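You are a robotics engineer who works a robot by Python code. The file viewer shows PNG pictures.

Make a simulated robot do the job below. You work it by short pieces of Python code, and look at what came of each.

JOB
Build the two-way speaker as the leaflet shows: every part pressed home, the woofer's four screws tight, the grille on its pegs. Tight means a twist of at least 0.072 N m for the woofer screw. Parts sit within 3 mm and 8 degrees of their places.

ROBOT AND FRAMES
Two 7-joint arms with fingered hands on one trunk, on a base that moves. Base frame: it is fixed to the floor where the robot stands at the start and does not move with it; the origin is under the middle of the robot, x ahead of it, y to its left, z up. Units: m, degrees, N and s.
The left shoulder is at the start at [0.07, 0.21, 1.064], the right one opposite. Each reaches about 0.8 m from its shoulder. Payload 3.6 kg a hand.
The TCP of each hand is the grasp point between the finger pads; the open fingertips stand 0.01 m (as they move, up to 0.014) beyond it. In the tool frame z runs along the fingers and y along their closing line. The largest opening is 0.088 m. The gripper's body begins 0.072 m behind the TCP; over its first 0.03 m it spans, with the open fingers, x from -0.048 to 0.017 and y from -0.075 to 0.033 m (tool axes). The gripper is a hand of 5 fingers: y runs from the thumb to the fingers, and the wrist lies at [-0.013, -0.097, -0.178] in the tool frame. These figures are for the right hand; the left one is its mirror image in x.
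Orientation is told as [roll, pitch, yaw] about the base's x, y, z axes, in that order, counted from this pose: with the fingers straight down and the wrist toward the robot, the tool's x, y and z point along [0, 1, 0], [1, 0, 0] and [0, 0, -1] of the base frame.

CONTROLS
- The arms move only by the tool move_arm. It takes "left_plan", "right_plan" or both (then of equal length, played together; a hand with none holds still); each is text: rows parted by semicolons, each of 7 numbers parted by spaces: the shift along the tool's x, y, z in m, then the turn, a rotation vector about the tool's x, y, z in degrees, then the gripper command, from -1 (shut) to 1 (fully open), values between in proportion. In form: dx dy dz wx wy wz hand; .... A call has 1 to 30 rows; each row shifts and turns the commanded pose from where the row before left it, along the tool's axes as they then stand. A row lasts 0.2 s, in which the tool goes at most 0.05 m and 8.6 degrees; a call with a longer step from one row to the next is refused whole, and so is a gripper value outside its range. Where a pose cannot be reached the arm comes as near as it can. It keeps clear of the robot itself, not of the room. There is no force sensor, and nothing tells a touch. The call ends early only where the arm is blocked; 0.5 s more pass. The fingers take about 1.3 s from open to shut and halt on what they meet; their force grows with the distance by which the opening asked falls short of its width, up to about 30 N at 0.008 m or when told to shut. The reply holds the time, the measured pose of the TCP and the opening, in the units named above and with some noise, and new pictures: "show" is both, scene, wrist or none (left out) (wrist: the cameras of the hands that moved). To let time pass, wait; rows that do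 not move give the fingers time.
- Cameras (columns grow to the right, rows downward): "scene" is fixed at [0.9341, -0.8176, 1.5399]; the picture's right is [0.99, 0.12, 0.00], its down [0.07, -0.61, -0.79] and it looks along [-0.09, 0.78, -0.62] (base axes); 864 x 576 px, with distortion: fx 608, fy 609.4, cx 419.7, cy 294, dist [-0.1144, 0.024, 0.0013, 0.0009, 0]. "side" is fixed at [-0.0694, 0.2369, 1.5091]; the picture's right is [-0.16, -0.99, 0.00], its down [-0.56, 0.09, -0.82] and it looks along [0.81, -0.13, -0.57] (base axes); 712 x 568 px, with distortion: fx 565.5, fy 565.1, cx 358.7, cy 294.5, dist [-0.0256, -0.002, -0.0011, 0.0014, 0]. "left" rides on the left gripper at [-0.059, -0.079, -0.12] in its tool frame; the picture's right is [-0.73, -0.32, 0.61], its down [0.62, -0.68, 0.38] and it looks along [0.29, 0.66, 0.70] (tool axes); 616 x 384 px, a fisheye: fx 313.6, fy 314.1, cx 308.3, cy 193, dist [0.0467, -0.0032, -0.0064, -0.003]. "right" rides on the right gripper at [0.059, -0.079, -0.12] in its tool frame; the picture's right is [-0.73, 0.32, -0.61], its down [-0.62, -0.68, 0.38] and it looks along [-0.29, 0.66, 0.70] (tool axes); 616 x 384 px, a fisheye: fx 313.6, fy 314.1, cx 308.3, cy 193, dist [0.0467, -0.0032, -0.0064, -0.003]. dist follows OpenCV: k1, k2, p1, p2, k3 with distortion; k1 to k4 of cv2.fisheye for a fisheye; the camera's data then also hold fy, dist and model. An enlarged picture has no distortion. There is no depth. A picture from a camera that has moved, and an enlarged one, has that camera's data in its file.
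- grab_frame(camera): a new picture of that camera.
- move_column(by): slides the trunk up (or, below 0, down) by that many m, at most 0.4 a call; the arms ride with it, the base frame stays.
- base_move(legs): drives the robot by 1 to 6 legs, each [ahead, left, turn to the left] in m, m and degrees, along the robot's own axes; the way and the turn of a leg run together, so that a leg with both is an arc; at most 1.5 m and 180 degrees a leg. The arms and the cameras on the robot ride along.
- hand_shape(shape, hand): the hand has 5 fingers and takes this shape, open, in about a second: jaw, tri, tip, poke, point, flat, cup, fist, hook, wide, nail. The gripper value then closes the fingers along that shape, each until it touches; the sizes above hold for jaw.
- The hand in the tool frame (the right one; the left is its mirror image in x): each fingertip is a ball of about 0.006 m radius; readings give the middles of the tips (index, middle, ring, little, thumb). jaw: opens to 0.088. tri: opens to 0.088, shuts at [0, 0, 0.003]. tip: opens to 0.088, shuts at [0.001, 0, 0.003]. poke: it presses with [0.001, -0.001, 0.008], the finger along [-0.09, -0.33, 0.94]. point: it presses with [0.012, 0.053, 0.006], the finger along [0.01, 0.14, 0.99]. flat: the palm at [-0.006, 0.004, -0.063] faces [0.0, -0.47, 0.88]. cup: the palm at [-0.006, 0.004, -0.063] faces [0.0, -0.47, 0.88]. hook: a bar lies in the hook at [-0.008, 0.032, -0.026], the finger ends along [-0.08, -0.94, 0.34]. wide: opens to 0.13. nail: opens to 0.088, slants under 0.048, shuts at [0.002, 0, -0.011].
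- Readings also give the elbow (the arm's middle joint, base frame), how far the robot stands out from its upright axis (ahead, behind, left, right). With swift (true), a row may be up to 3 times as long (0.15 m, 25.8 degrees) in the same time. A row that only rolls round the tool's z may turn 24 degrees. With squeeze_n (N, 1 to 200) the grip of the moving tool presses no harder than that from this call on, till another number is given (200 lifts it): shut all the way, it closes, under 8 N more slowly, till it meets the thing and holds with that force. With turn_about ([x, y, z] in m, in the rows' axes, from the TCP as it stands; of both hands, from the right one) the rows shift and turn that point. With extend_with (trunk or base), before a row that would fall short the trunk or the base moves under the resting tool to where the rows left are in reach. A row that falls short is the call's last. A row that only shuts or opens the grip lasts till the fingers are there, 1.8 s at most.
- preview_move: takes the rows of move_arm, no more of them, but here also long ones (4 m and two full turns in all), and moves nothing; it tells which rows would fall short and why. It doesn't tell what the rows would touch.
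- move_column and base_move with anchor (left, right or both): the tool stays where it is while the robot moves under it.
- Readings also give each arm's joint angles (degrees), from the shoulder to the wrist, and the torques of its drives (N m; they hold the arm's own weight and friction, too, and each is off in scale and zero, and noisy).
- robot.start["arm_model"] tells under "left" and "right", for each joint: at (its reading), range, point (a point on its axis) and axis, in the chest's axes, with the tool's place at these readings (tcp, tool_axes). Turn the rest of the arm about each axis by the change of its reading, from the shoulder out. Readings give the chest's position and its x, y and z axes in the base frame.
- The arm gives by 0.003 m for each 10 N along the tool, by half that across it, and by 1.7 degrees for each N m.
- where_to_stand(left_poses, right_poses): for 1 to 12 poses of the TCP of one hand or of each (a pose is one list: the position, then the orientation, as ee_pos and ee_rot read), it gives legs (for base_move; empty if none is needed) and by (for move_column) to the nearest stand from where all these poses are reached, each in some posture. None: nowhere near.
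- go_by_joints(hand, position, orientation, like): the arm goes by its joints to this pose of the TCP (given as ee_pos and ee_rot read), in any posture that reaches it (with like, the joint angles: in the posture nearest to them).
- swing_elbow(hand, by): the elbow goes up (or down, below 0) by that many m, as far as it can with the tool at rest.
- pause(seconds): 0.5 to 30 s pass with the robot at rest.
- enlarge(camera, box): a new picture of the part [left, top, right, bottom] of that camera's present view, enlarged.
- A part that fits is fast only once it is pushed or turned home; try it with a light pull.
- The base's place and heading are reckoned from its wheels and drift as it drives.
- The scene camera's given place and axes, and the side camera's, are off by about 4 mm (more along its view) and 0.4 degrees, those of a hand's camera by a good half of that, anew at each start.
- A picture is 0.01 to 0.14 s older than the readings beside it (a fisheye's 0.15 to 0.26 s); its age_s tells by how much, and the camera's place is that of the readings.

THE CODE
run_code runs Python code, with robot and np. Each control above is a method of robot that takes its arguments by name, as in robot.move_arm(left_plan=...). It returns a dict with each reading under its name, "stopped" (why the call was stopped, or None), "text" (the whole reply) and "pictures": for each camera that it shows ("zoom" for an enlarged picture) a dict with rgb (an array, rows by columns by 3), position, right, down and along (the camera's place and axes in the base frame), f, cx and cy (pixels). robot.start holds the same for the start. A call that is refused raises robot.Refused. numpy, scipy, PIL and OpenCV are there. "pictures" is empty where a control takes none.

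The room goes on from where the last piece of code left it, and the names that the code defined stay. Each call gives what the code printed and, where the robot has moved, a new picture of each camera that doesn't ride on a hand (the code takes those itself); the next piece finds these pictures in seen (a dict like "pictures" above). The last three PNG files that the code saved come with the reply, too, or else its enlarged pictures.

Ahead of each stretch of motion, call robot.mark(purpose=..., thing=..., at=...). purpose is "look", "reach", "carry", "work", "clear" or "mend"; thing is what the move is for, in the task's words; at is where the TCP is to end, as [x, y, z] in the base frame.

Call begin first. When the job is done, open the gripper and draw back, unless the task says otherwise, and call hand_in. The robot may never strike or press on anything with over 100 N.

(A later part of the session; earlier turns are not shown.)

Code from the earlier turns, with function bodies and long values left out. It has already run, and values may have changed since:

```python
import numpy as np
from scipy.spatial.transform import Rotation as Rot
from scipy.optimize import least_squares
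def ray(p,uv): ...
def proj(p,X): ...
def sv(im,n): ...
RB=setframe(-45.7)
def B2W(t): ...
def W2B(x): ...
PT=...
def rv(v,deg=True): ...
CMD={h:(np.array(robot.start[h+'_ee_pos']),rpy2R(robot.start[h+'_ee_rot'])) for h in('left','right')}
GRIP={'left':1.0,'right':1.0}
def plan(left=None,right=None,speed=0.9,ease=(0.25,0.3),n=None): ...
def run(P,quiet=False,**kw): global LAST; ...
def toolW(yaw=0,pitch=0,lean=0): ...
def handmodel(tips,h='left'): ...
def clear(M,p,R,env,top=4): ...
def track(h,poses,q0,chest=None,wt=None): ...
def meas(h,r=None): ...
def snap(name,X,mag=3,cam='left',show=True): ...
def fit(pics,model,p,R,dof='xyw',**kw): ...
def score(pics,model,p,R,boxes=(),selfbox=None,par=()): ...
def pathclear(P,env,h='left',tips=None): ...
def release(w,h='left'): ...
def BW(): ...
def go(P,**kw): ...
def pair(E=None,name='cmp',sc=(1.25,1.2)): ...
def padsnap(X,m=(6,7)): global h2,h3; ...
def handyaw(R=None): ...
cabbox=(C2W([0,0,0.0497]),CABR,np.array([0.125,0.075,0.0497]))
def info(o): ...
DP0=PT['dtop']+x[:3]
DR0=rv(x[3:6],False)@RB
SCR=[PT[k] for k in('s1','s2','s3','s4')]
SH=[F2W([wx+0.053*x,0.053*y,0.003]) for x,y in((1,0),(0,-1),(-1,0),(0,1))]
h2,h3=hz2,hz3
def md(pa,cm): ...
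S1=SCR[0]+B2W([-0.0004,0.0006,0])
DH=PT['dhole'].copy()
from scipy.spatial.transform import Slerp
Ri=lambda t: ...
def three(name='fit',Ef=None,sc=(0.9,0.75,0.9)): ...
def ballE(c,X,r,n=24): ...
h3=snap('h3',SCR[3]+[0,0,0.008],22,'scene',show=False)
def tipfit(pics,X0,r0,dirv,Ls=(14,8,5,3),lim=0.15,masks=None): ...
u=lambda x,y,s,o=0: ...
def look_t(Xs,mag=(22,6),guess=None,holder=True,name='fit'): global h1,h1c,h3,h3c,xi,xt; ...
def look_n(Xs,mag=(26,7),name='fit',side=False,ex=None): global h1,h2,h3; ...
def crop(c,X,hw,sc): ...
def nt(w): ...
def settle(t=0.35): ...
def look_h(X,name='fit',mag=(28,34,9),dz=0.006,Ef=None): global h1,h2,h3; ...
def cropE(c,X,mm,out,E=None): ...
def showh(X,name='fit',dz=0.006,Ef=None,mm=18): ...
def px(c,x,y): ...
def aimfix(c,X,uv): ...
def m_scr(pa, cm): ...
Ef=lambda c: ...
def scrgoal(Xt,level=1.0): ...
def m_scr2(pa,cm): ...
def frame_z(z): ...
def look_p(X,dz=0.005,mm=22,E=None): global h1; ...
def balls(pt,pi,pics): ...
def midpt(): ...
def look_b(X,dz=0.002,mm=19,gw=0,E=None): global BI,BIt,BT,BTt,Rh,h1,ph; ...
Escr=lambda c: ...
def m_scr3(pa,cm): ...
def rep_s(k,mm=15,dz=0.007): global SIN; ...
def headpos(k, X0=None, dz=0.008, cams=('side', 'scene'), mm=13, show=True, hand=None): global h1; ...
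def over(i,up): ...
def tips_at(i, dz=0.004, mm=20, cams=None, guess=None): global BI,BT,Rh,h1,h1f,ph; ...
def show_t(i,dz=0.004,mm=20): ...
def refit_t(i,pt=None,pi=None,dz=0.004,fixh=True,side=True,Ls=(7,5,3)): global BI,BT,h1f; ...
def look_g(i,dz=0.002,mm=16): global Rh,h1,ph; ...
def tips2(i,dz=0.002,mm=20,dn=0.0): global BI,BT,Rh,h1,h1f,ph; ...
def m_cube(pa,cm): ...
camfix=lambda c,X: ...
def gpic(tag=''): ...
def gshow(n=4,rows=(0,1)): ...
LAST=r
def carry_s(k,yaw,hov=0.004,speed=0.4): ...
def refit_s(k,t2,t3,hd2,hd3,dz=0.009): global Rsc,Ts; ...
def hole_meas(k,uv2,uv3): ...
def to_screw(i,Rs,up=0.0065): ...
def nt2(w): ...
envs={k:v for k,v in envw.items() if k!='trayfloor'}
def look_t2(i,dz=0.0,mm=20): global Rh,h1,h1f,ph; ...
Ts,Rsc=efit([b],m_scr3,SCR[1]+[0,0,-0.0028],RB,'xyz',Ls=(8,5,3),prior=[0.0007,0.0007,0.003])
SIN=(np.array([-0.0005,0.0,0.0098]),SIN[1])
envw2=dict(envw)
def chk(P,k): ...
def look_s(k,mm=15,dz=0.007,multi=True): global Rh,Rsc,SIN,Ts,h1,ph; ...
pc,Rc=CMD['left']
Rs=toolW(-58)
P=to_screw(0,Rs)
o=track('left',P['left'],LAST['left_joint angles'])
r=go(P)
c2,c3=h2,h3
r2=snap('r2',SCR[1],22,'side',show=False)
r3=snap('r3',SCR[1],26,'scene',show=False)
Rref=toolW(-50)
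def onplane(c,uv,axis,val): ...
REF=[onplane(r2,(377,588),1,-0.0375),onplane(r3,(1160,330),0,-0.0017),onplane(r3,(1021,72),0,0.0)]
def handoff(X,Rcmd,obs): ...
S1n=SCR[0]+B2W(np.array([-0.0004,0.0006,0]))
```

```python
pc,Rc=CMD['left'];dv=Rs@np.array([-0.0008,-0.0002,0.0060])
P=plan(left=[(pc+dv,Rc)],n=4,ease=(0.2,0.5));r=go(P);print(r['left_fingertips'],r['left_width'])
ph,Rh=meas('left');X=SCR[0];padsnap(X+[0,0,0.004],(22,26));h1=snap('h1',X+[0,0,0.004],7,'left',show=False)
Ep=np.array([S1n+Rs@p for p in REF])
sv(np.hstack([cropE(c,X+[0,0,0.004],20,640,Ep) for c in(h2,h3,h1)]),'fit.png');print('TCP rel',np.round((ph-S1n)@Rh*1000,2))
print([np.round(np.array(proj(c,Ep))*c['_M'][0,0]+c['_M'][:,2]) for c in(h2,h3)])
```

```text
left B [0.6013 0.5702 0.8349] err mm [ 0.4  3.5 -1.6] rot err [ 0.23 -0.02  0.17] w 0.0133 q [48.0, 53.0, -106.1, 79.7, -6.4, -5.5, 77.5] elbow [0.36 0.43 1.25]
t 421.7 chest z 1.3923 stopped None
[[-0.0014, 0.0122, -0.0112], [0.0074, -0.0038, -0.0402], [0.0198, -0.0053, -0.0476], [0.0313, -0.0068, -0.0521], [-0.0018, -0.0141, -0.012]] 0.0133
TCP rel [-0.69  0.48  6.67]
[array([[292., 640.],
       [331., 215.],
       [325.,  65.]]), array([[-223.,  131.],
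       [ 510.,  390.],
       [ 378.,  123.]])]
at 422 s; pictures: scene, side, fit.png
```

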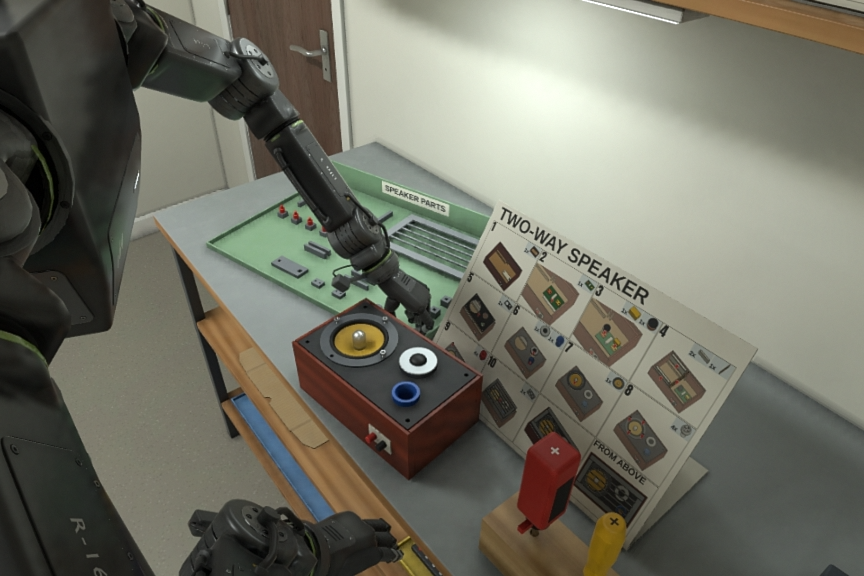

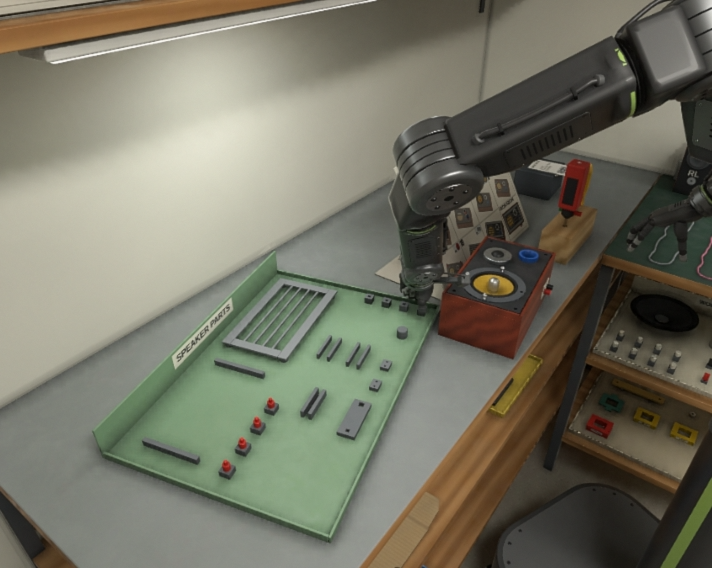

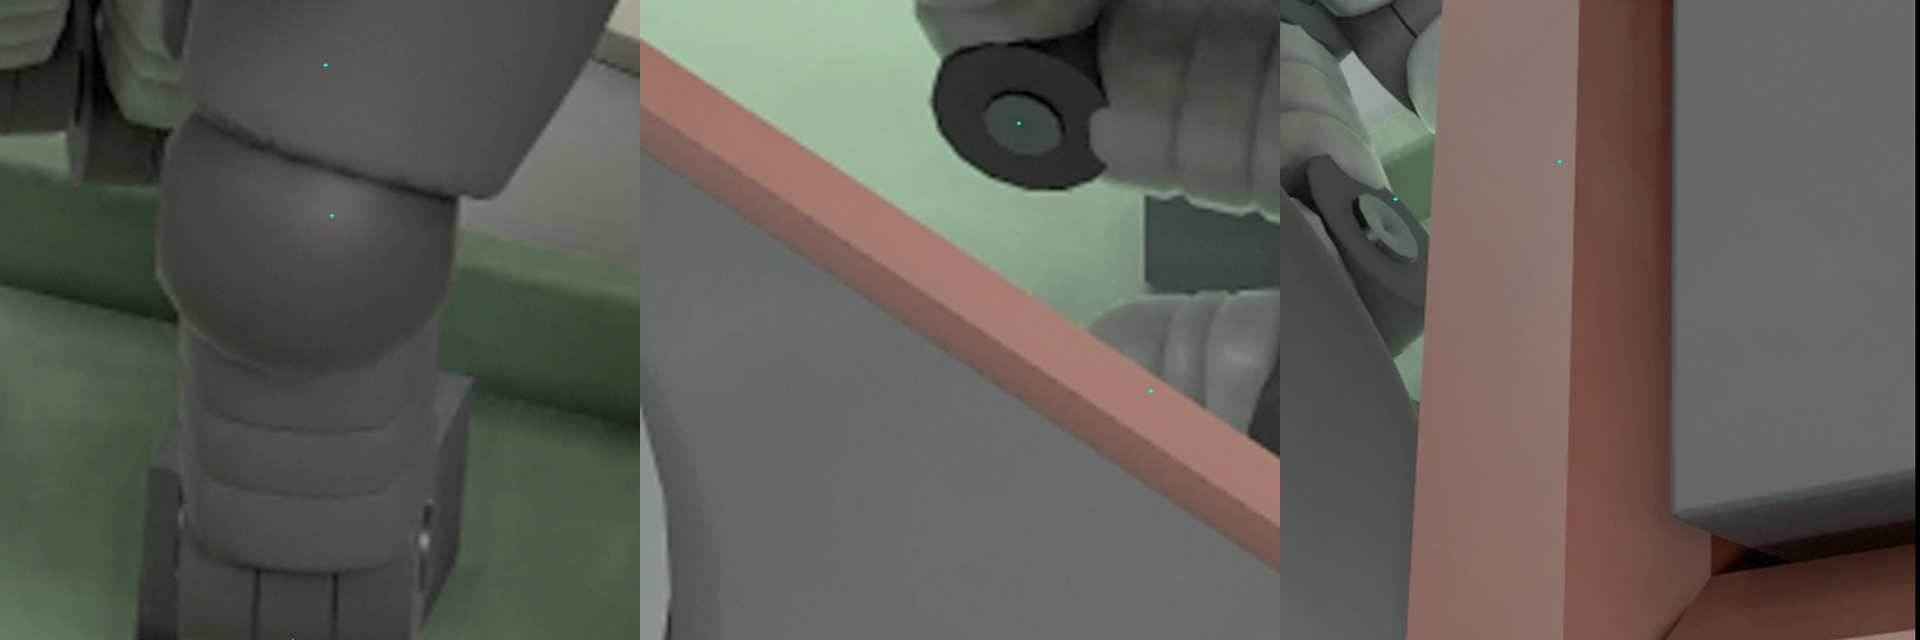

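```python
pc,Rc=CMD['left'];p1=pc+[0,0,-0.0007]
r=run({'left':[(p1,Rc,GRIP['left']),(p1,Rc,-1.0)]},squeeze_n=3);GRIP['left']=-1.0;print(r['left_fingertips'],r['left_width'])
pc,Rc=CMD['left'];d=B2W(np.array([0.0002,0.0000,0]))
robot.mark(purpose='carry',thing='woofer screw',at=(SH[1]+[0,0,0.005]).round(4).tolist())
r=run({'left':[(pc+d*a+[0,0,z],Rc,-1.0) for a,z in((0.5,0.0015),(1,0.0035),(1,0.006),(1,0.0085),(1,0.011),(1,0.014),(1,0.018),(1,0.022))]});print(r['left_fingertips'],r['left_width'])
gpic();gshow(rows=(0,1,2))
```

```text
left B [0.6012 0.57   0.8344] err mm [ 0.2  3.3 -1.3] rot err [ 0.27 -0.1   0.2 ] w 0.0051 q [47.9, 52.9, -106.0, 79.7, -6.4, -5.5, 77.5] elbow [0.36 0.43 1.25]
t 423.0 chest z 1.3924 stopped None
[[-0.0038, 0.0072, -0.0098], [0.007, -0.0034, -0.0426], [0.0194, -0.006, -0.0501], [0.0301, -0.0066, -0.0547], [-0.0013, -0.01, -0.0122]] 0.0051
left B [0.6015 0.5702 0.8552] err mm [ 0.4  3.5 -2.6] rot err [ 0.26 -0.02  0.15] w 0.0045 q [53.2, 55.5, -110.7, 85.1, -3.8, -7.6, 77.0] elbow [0.36 0.44 1.27]
t 425.1 chest z 1.3923 stopped None
[[-0.0038, 0.0072, -0.0098], [0.0072, -0.0032, -0.0436], [0.0212, -0.0051, -0.0498], [0.0308, -0.0065, -0.0561], [-0.0013, -0.01, -0.0122]] 0.0045
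at 425 s; pictures: scene, side, fit.png
```

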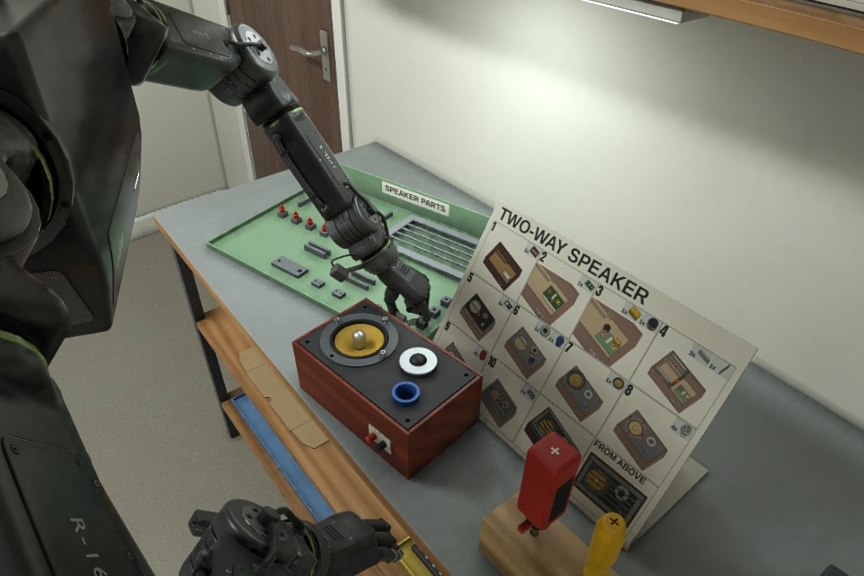

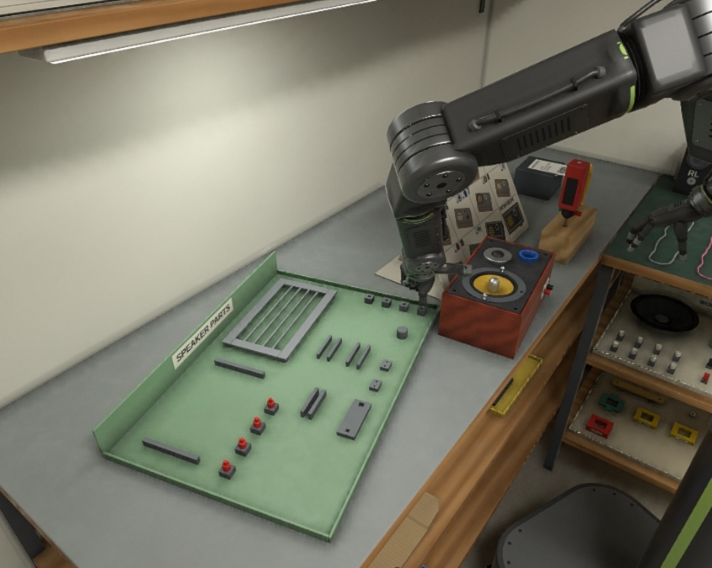

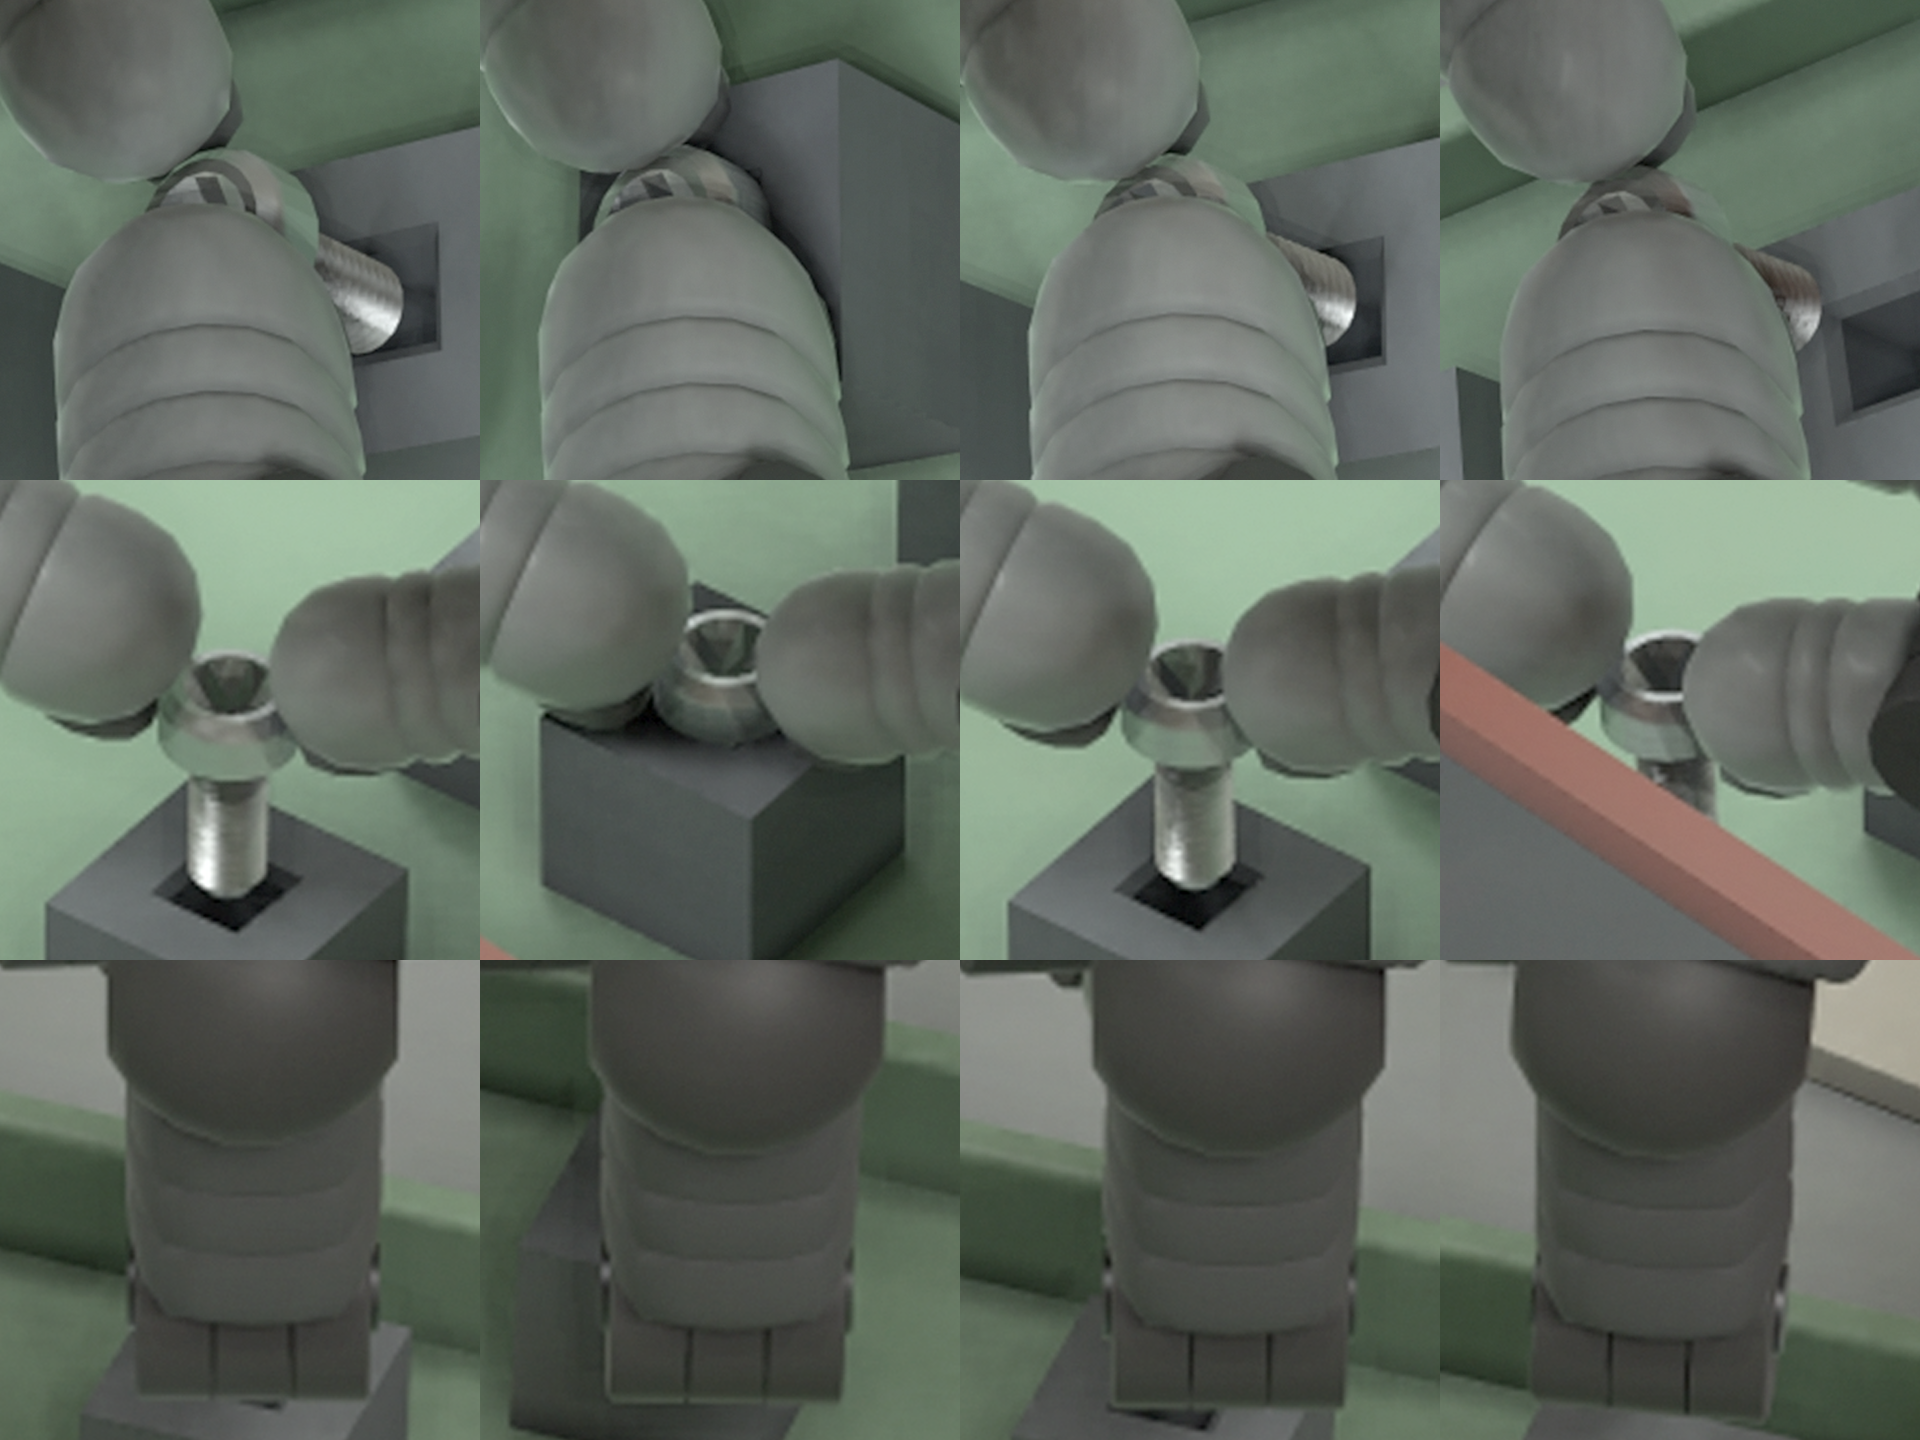

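```python
SIN=(np.array([0.0,0.0006,0.0092]),SIN[1]);envw2['scr0']=envs['scr0']
pc,Rc=CMD['left'];a=W2B(pc)
def carry_last(yaw):
    R1=toolW(yaw);e=SH[1]+[0,0,0.0045]-R1@SIN[0]-B2W(np.array([0.0005,0.003,-0.003]));b=W2B(e);sl=Slerp([0,1],Rot.from_matrix([Rc,R1]))
    pt=lambda t,z:B2W(np.r_[(a+(b-a)*t)[:2],z])
    return plan(left=[(pt(0.0,a[2]+0.025),sl(0.02).as_matrix()),(pt(0.08,0.935),sl(0.12).as_matrix()),(pt(0.4,0.962),sl(0.5).as_matrix()),(pt(0.78,0.962),sl(0.85).as_matrix()),(e,R1)],speed=0.33,ease=(0.25,0.3))
for yaw in(-35,-25):
    P=carry_last(yaw);chk(P,1)
sv(np.zeros((8,8,3),np.uint8),'z.png')
```

```text
n20 [51, 55, -119, 130, -13, -68, 101] err0.1 q6[-68,-8] dq5 q4max132 [0.35 0.43 1.26] los 38 ((18.3, 'index', 'wooferin'), 19) tip [(13.5, 'wooferin', 16), (13.6, 'plug', 13)]
n21 [48, 52, -117, 130, -11, -77, 107] err0.1 q6[-77,-8] dq6 q4max132 [0.36 0.43 1.24] los 41 ((18.3, 'index', 'wooferin'), 20) tip [(12.8, 'wooferin', 17), (13.6, 'plug', 14)]
at 425 s; pictures: z.png
```

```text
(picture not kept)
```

```python
P=carry_last(-32)
r=go(P);print(r['left_fingertips'],r['left_width'])
look_s(1,dz=0.009)
```

```text
left B [0.6515 0.3929 0.9367] err mm [ 2.3  3.6 -2.5] rot err [0.16 0.13 0.2 ] w 0.0031 q [52.4, 53.5, -121.1, 130.4, -11.9, -71.4, 104.1] elbow [0.36 0.44 1.25]
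t 429.7 chest z 1.389 stopped None
[[-0.0038, 0.0072, -0.0098], [0.0072, -0.0032, -0.0436], [0.0215, -0.0058, -0.0504], [0.0308, -0.0065, -0.0561], [-0.0035, -0.0096, -0.0111]] 0.0031
[0.58, 0.53, 0.52, 0.48, 0.45]
tip [-1.41  1.34  4.49] tilt [ 6.9 -0.5] band in tool [ 1.67  0.34 -3.76]
vs guess [-3.16  0.74 -0.54]
at 430 s; pictures: scene, side, fit.png
```

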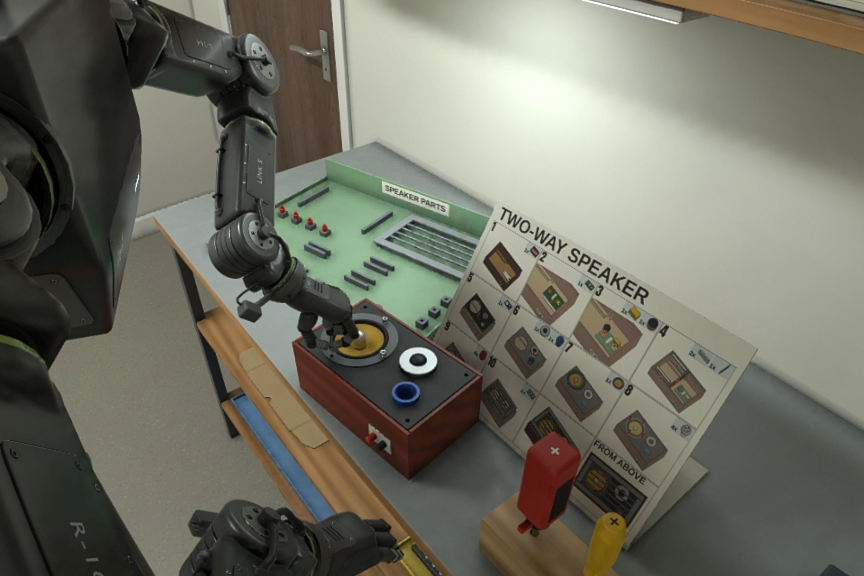

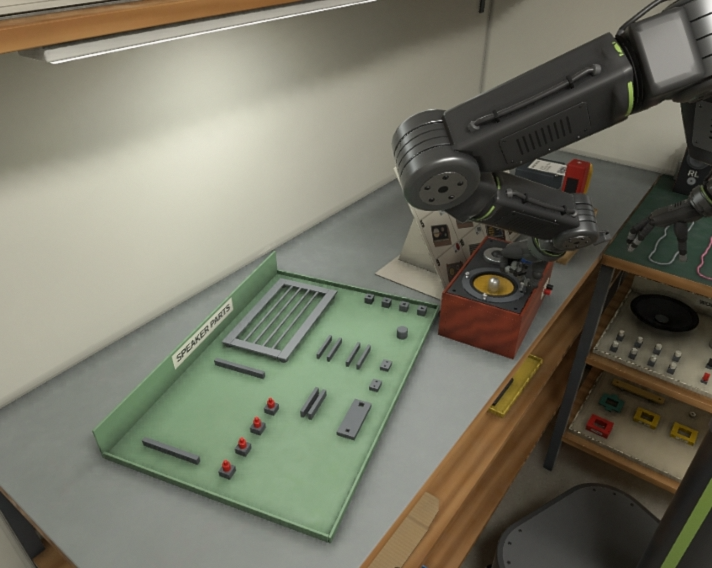

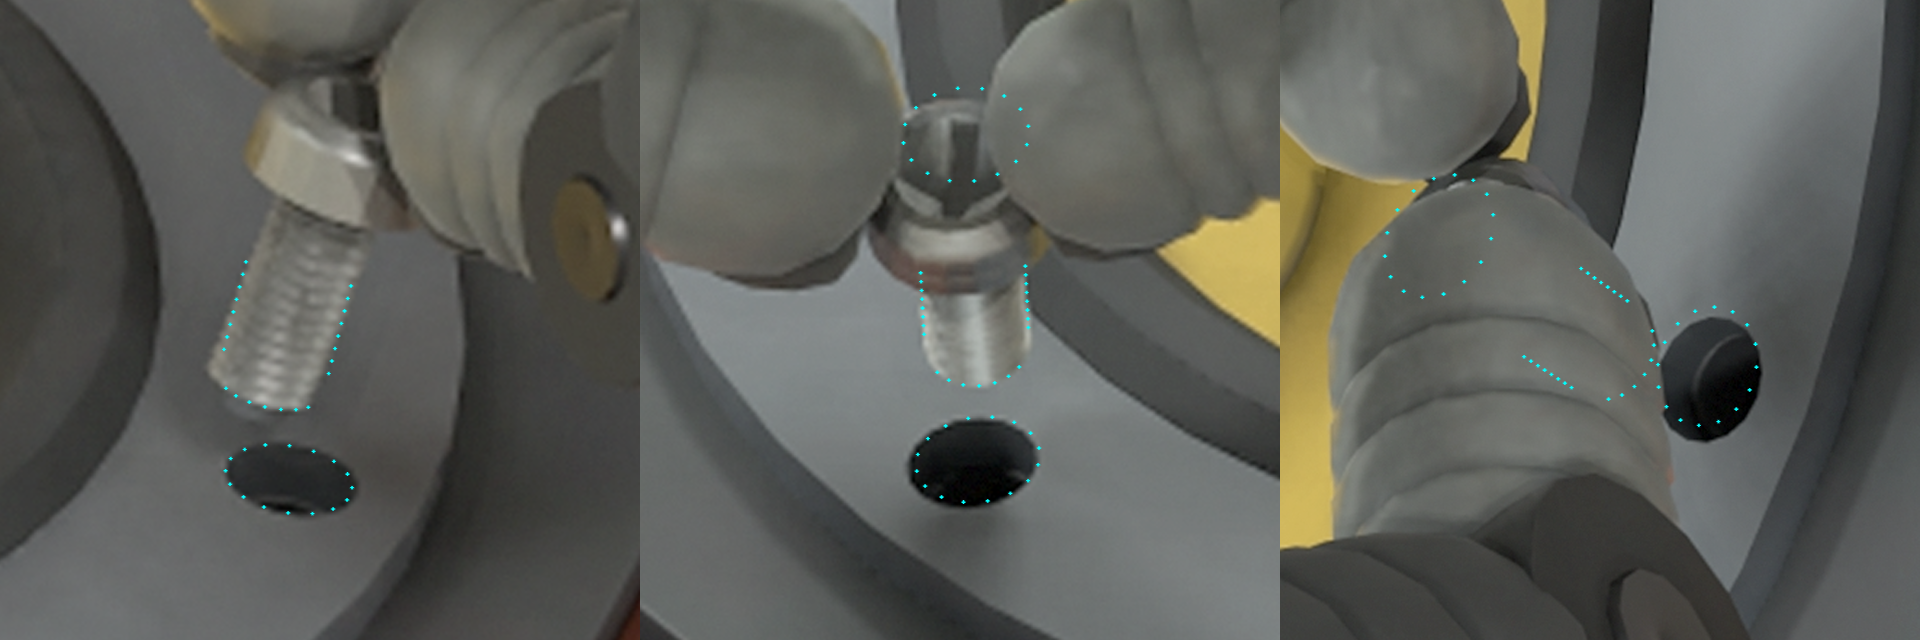

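```python
Hm=hole_meas(1,(292,481),(973,463))
refit_s(1,(260,375),(976,340),(350,108),(958,155))
```

```text
hole - SH [ 0.01 -0.23 -0.08] [0.0387 0.0387]
[-1.47  1.63  5.86] [0.2128 0.2128] [ 0.91  0.68 19.99] [0.1943 0.1943]
B [0.6481 0.3946 0.9272] rot [ 5.28 10.87  0.57] par [] n [23, 32] med|r| 0.40 in 0.82 sd [0.08 0.08 0.07 9.57 9.85]
tip [-1.92  1.77  4.7 ] tilt [10.8 -5.2] band in tool [ 0.96 -0.01 -3.77]
at 430 s; pictures: fit.png
```

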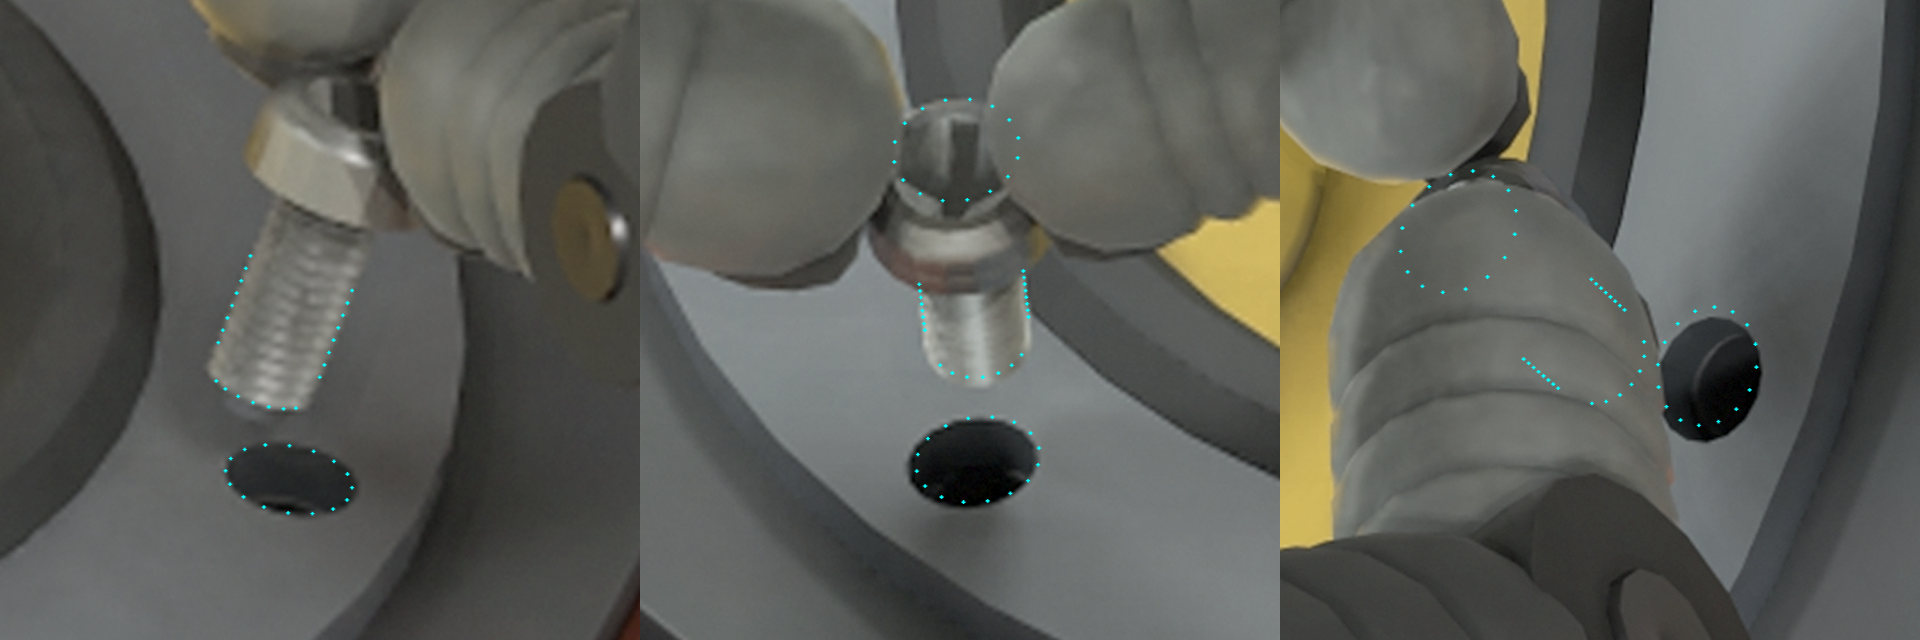

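```python
pc,Rc=CMD['left'];d=Hm+[0,0,0.0013]-Ts
P={'left':[(pc+d*np.array([a,a,b]),Rc,-1.0) for a,b in((0.3,0.1),(0.7,0.4),(1,0.8),(1,1))]}
r=go(P);print(r['left_fingertips'],r['left_width'])
look_s(1,dz=0.007,multi=False);print('tip - hole',np.round(W2B(Ts-Hm)*1000,2))
```

```text
left B [0.6529 0.3915 0.9336] err mm [ 1.8  4.2 -2.1] rot err [0.13 0.06 0.18] w 0.0031 q [51.8, 52.8, -120.9, 129.8, -12.2, -71.7, 104.3] elbow [0.36 0.44 1.25]
t 430.7 chest z 1.389 stopped None
[[-0.0038, 0.0072, -0.0098], [0.0072, -0.0032, -0.0436], [0.0215, -0.0058, -0.0504], [0.0308, -0.0065, -0.0561], [-0.0035, -0.0096, -0.0111]] 0.0031
[0.79, 0.78, 0.78, 0.78, 0.62]
tip [-0.65 -0.6   1.69] tilt [12.8 -3.1] band in tool [ 0.44 -0.3  -3.84]
vs guess [-0.21 -0.99  0.14]
tip - hole [-0.66 -0.37  1.76]
at 431 s; pictures: scene, side, fit.png
```

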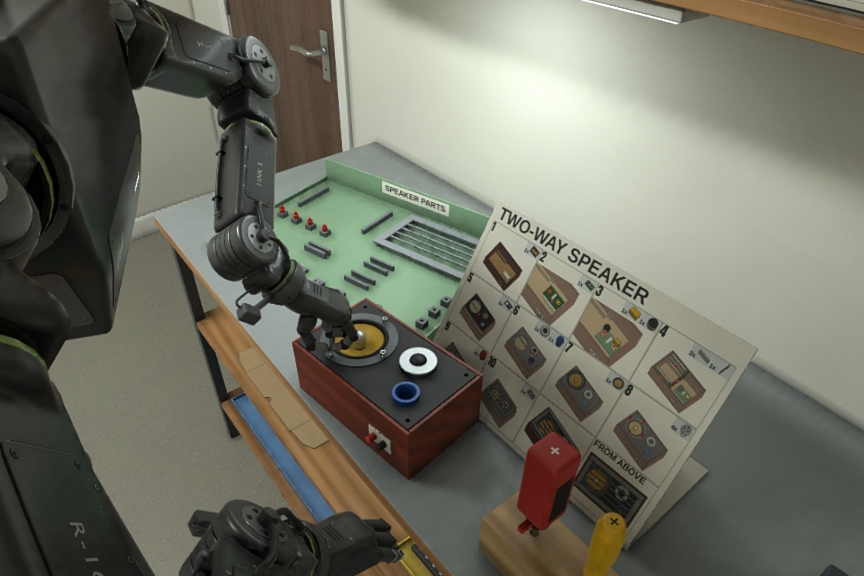

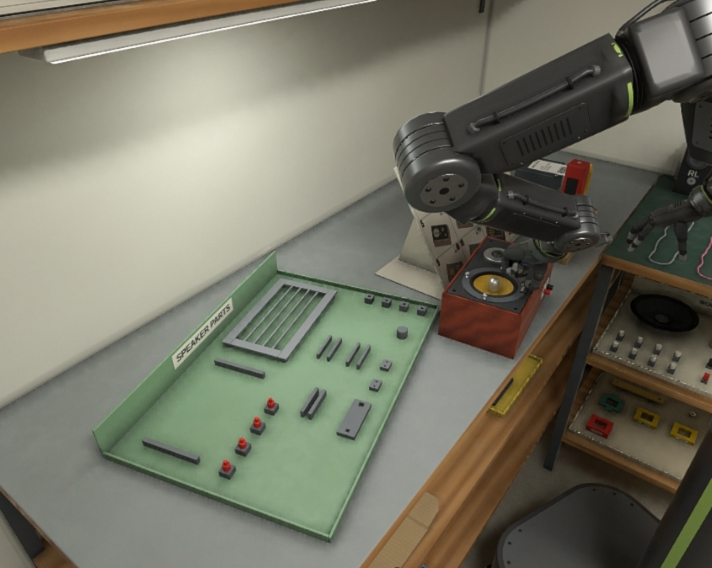

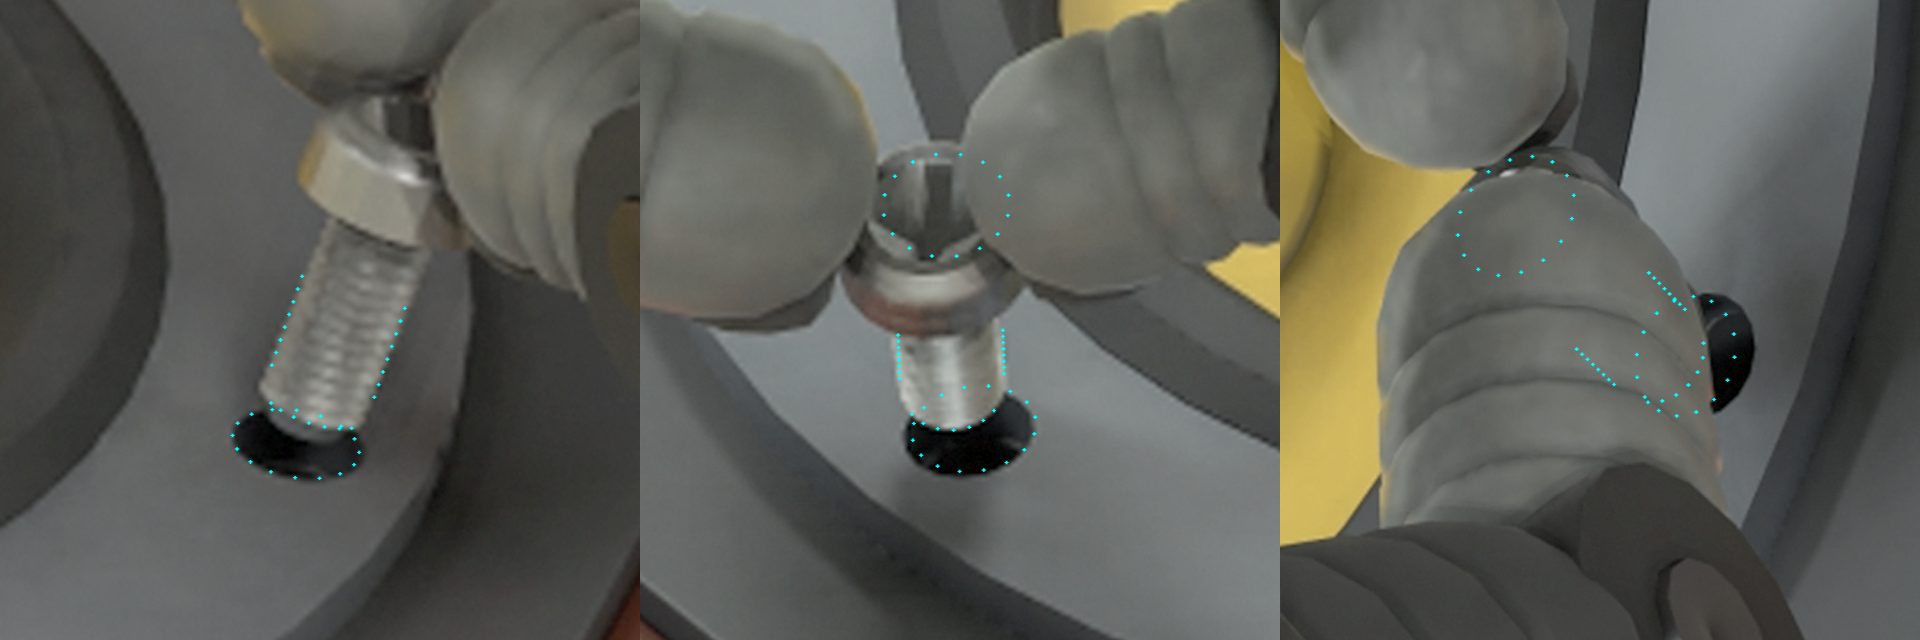

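```python
pc,Rc=CMD['left']
P={'left':[(pc+B2W(np.array(d)*0.001),Rc,-1.0) for d in((0.5,0.35,-0.8),(0.6,0.35,-2.2),(0.2,0.45,-3.7),(-1.0,1.0,-4.3),(-2.2,1.4,-4.9),(-2.3,1.4,-6.2),(-2.3,1.4,-7.6))]}
r=go(P);print(r['left_fingertips'],r['left_width'])
headpos(1,hand='left')
```

```text
left B [0.651  0.3928 0.9252] err mm [ 2.1  4.2 -2.9] rot err [0.15 0.15 0.17] w 0.0006 q [51.0, 52.8, -120.9, 128.1, -13.1, -70.3, 104.9] elbow [0.36 0.44 1.25]
t 432.6 chest z 1.389 stopped None
[[-0.0028, 0.004, -0.0112], [0.0072, -0.0032, -0.0436], [0.0215, -0.0058, -0.0504], [0.0308, -0.0065, -0.0561], [-0.002, -0.0066, -0.0117]] 0.0006
at 433 s; pictures: scene, side, fit.png
```

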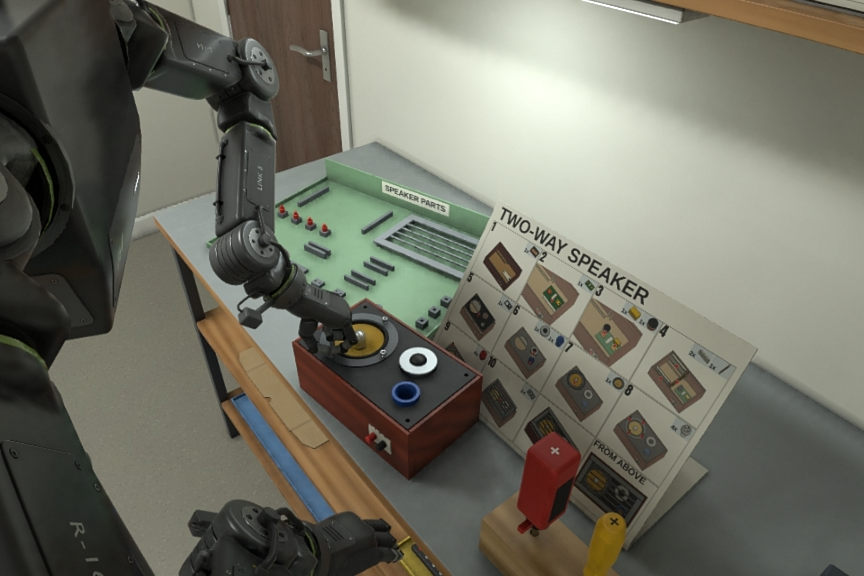

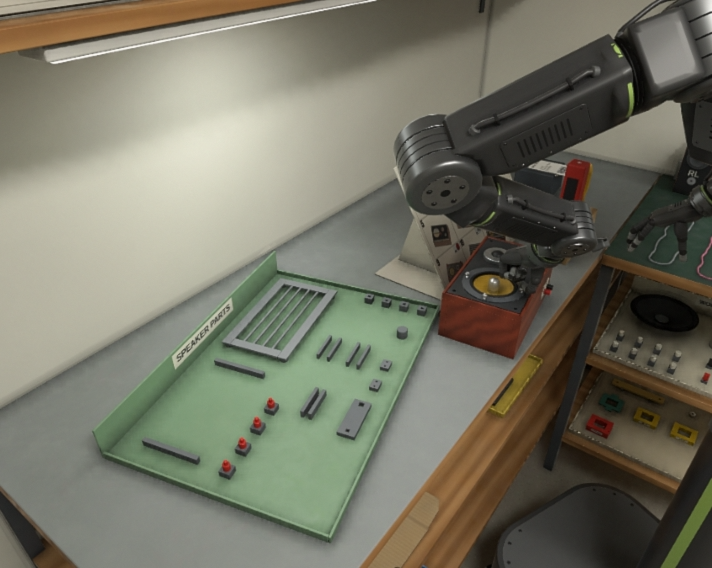

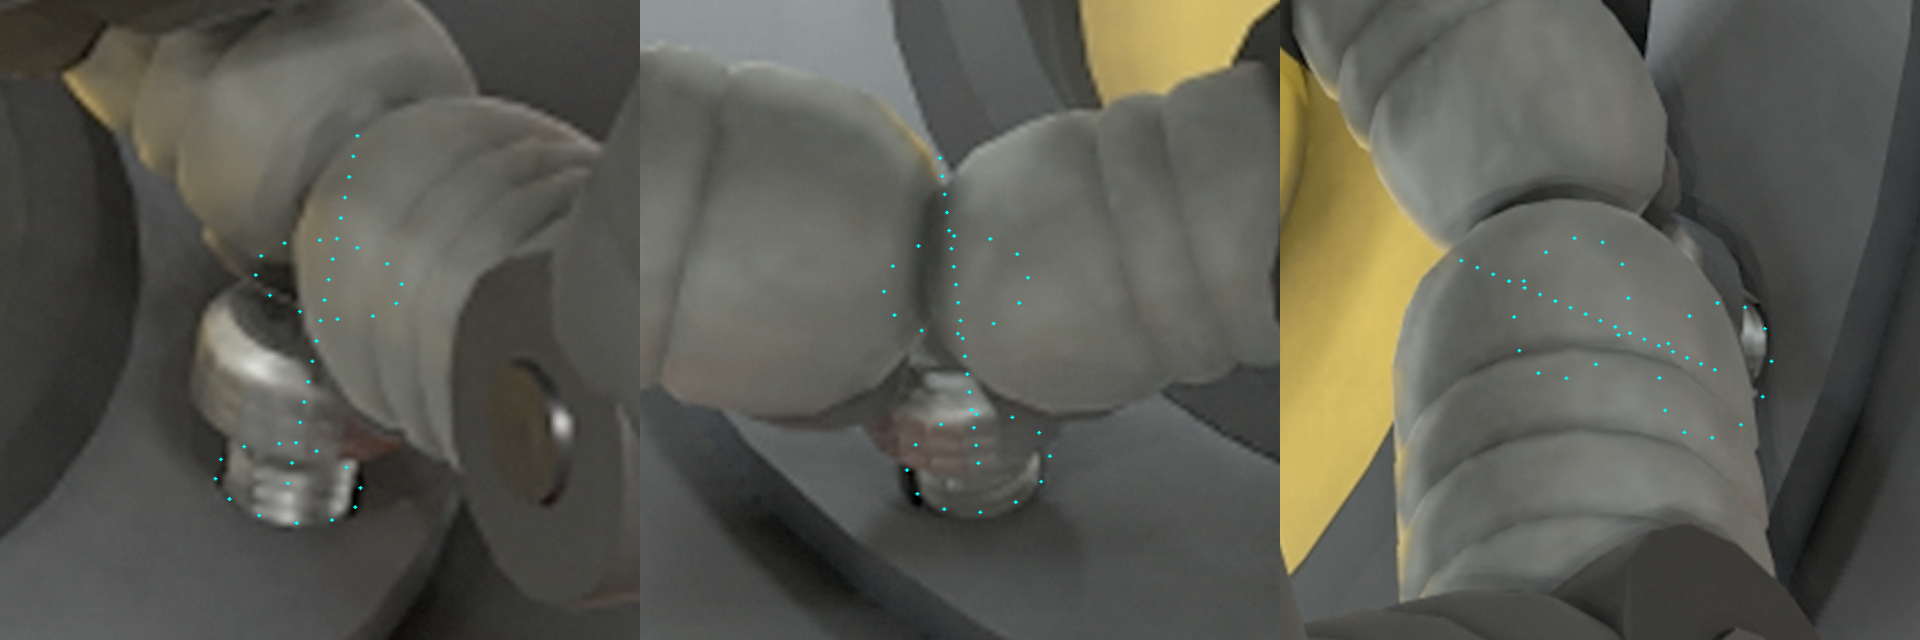

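```python
padsnap(DP0-[0,0,0.07],(3.3,3.3))
res=[]
for a,b in((0,0),(2,0),(-2,0),(0,2),(0,-2)):
    G=DH;D=rv(RB@[a,b,0]);p0=np.r_[DH[:2],DP0[2]]
    try: ff=fit([h2,h3],md,G+D@(p0-G),D@DR0,'xyzuvw',Ls=(10,6,4,3),boxes=[cabbox],verbose=False)
    except Exception as e: continue
    res.append((score([h2,h3],md,ff[0],ff[1],[cabbox],None,()),ff))
res.sort(key=lambda x:-x[0]);print([round(float(x[0]),2) for x in res])
DP1=fit([h2,h3],md,*res[0][1],'xyzuvw',Ls=(3,3),boxes=[cabbox],name='a');print(np.degrees(W2B(DP1[1][:,2])[:2]),handyaw(DP1[1]))
padsnap(PT['p3']+[0,0,-0.005],(9,10));pair(None,'b')
padsnap(PT['p4']+[0,0,-0.008],(24,28));pair(None,'c')
```

```text
[0.66, 0.65, 0.63, 0.51, 0.44]
B [1.021  0.4374 1.0463] rot [-0.3   0.26 -1.05] par [] n [34, 99] med|r| 0.48 in 0.83 sd [0.16 0.3  0.24 5.46 2.44 5.93]
[0.2644 0.2959] -1.050774829447576
at 433 s; pictures: a.png, b.png, c.png
```

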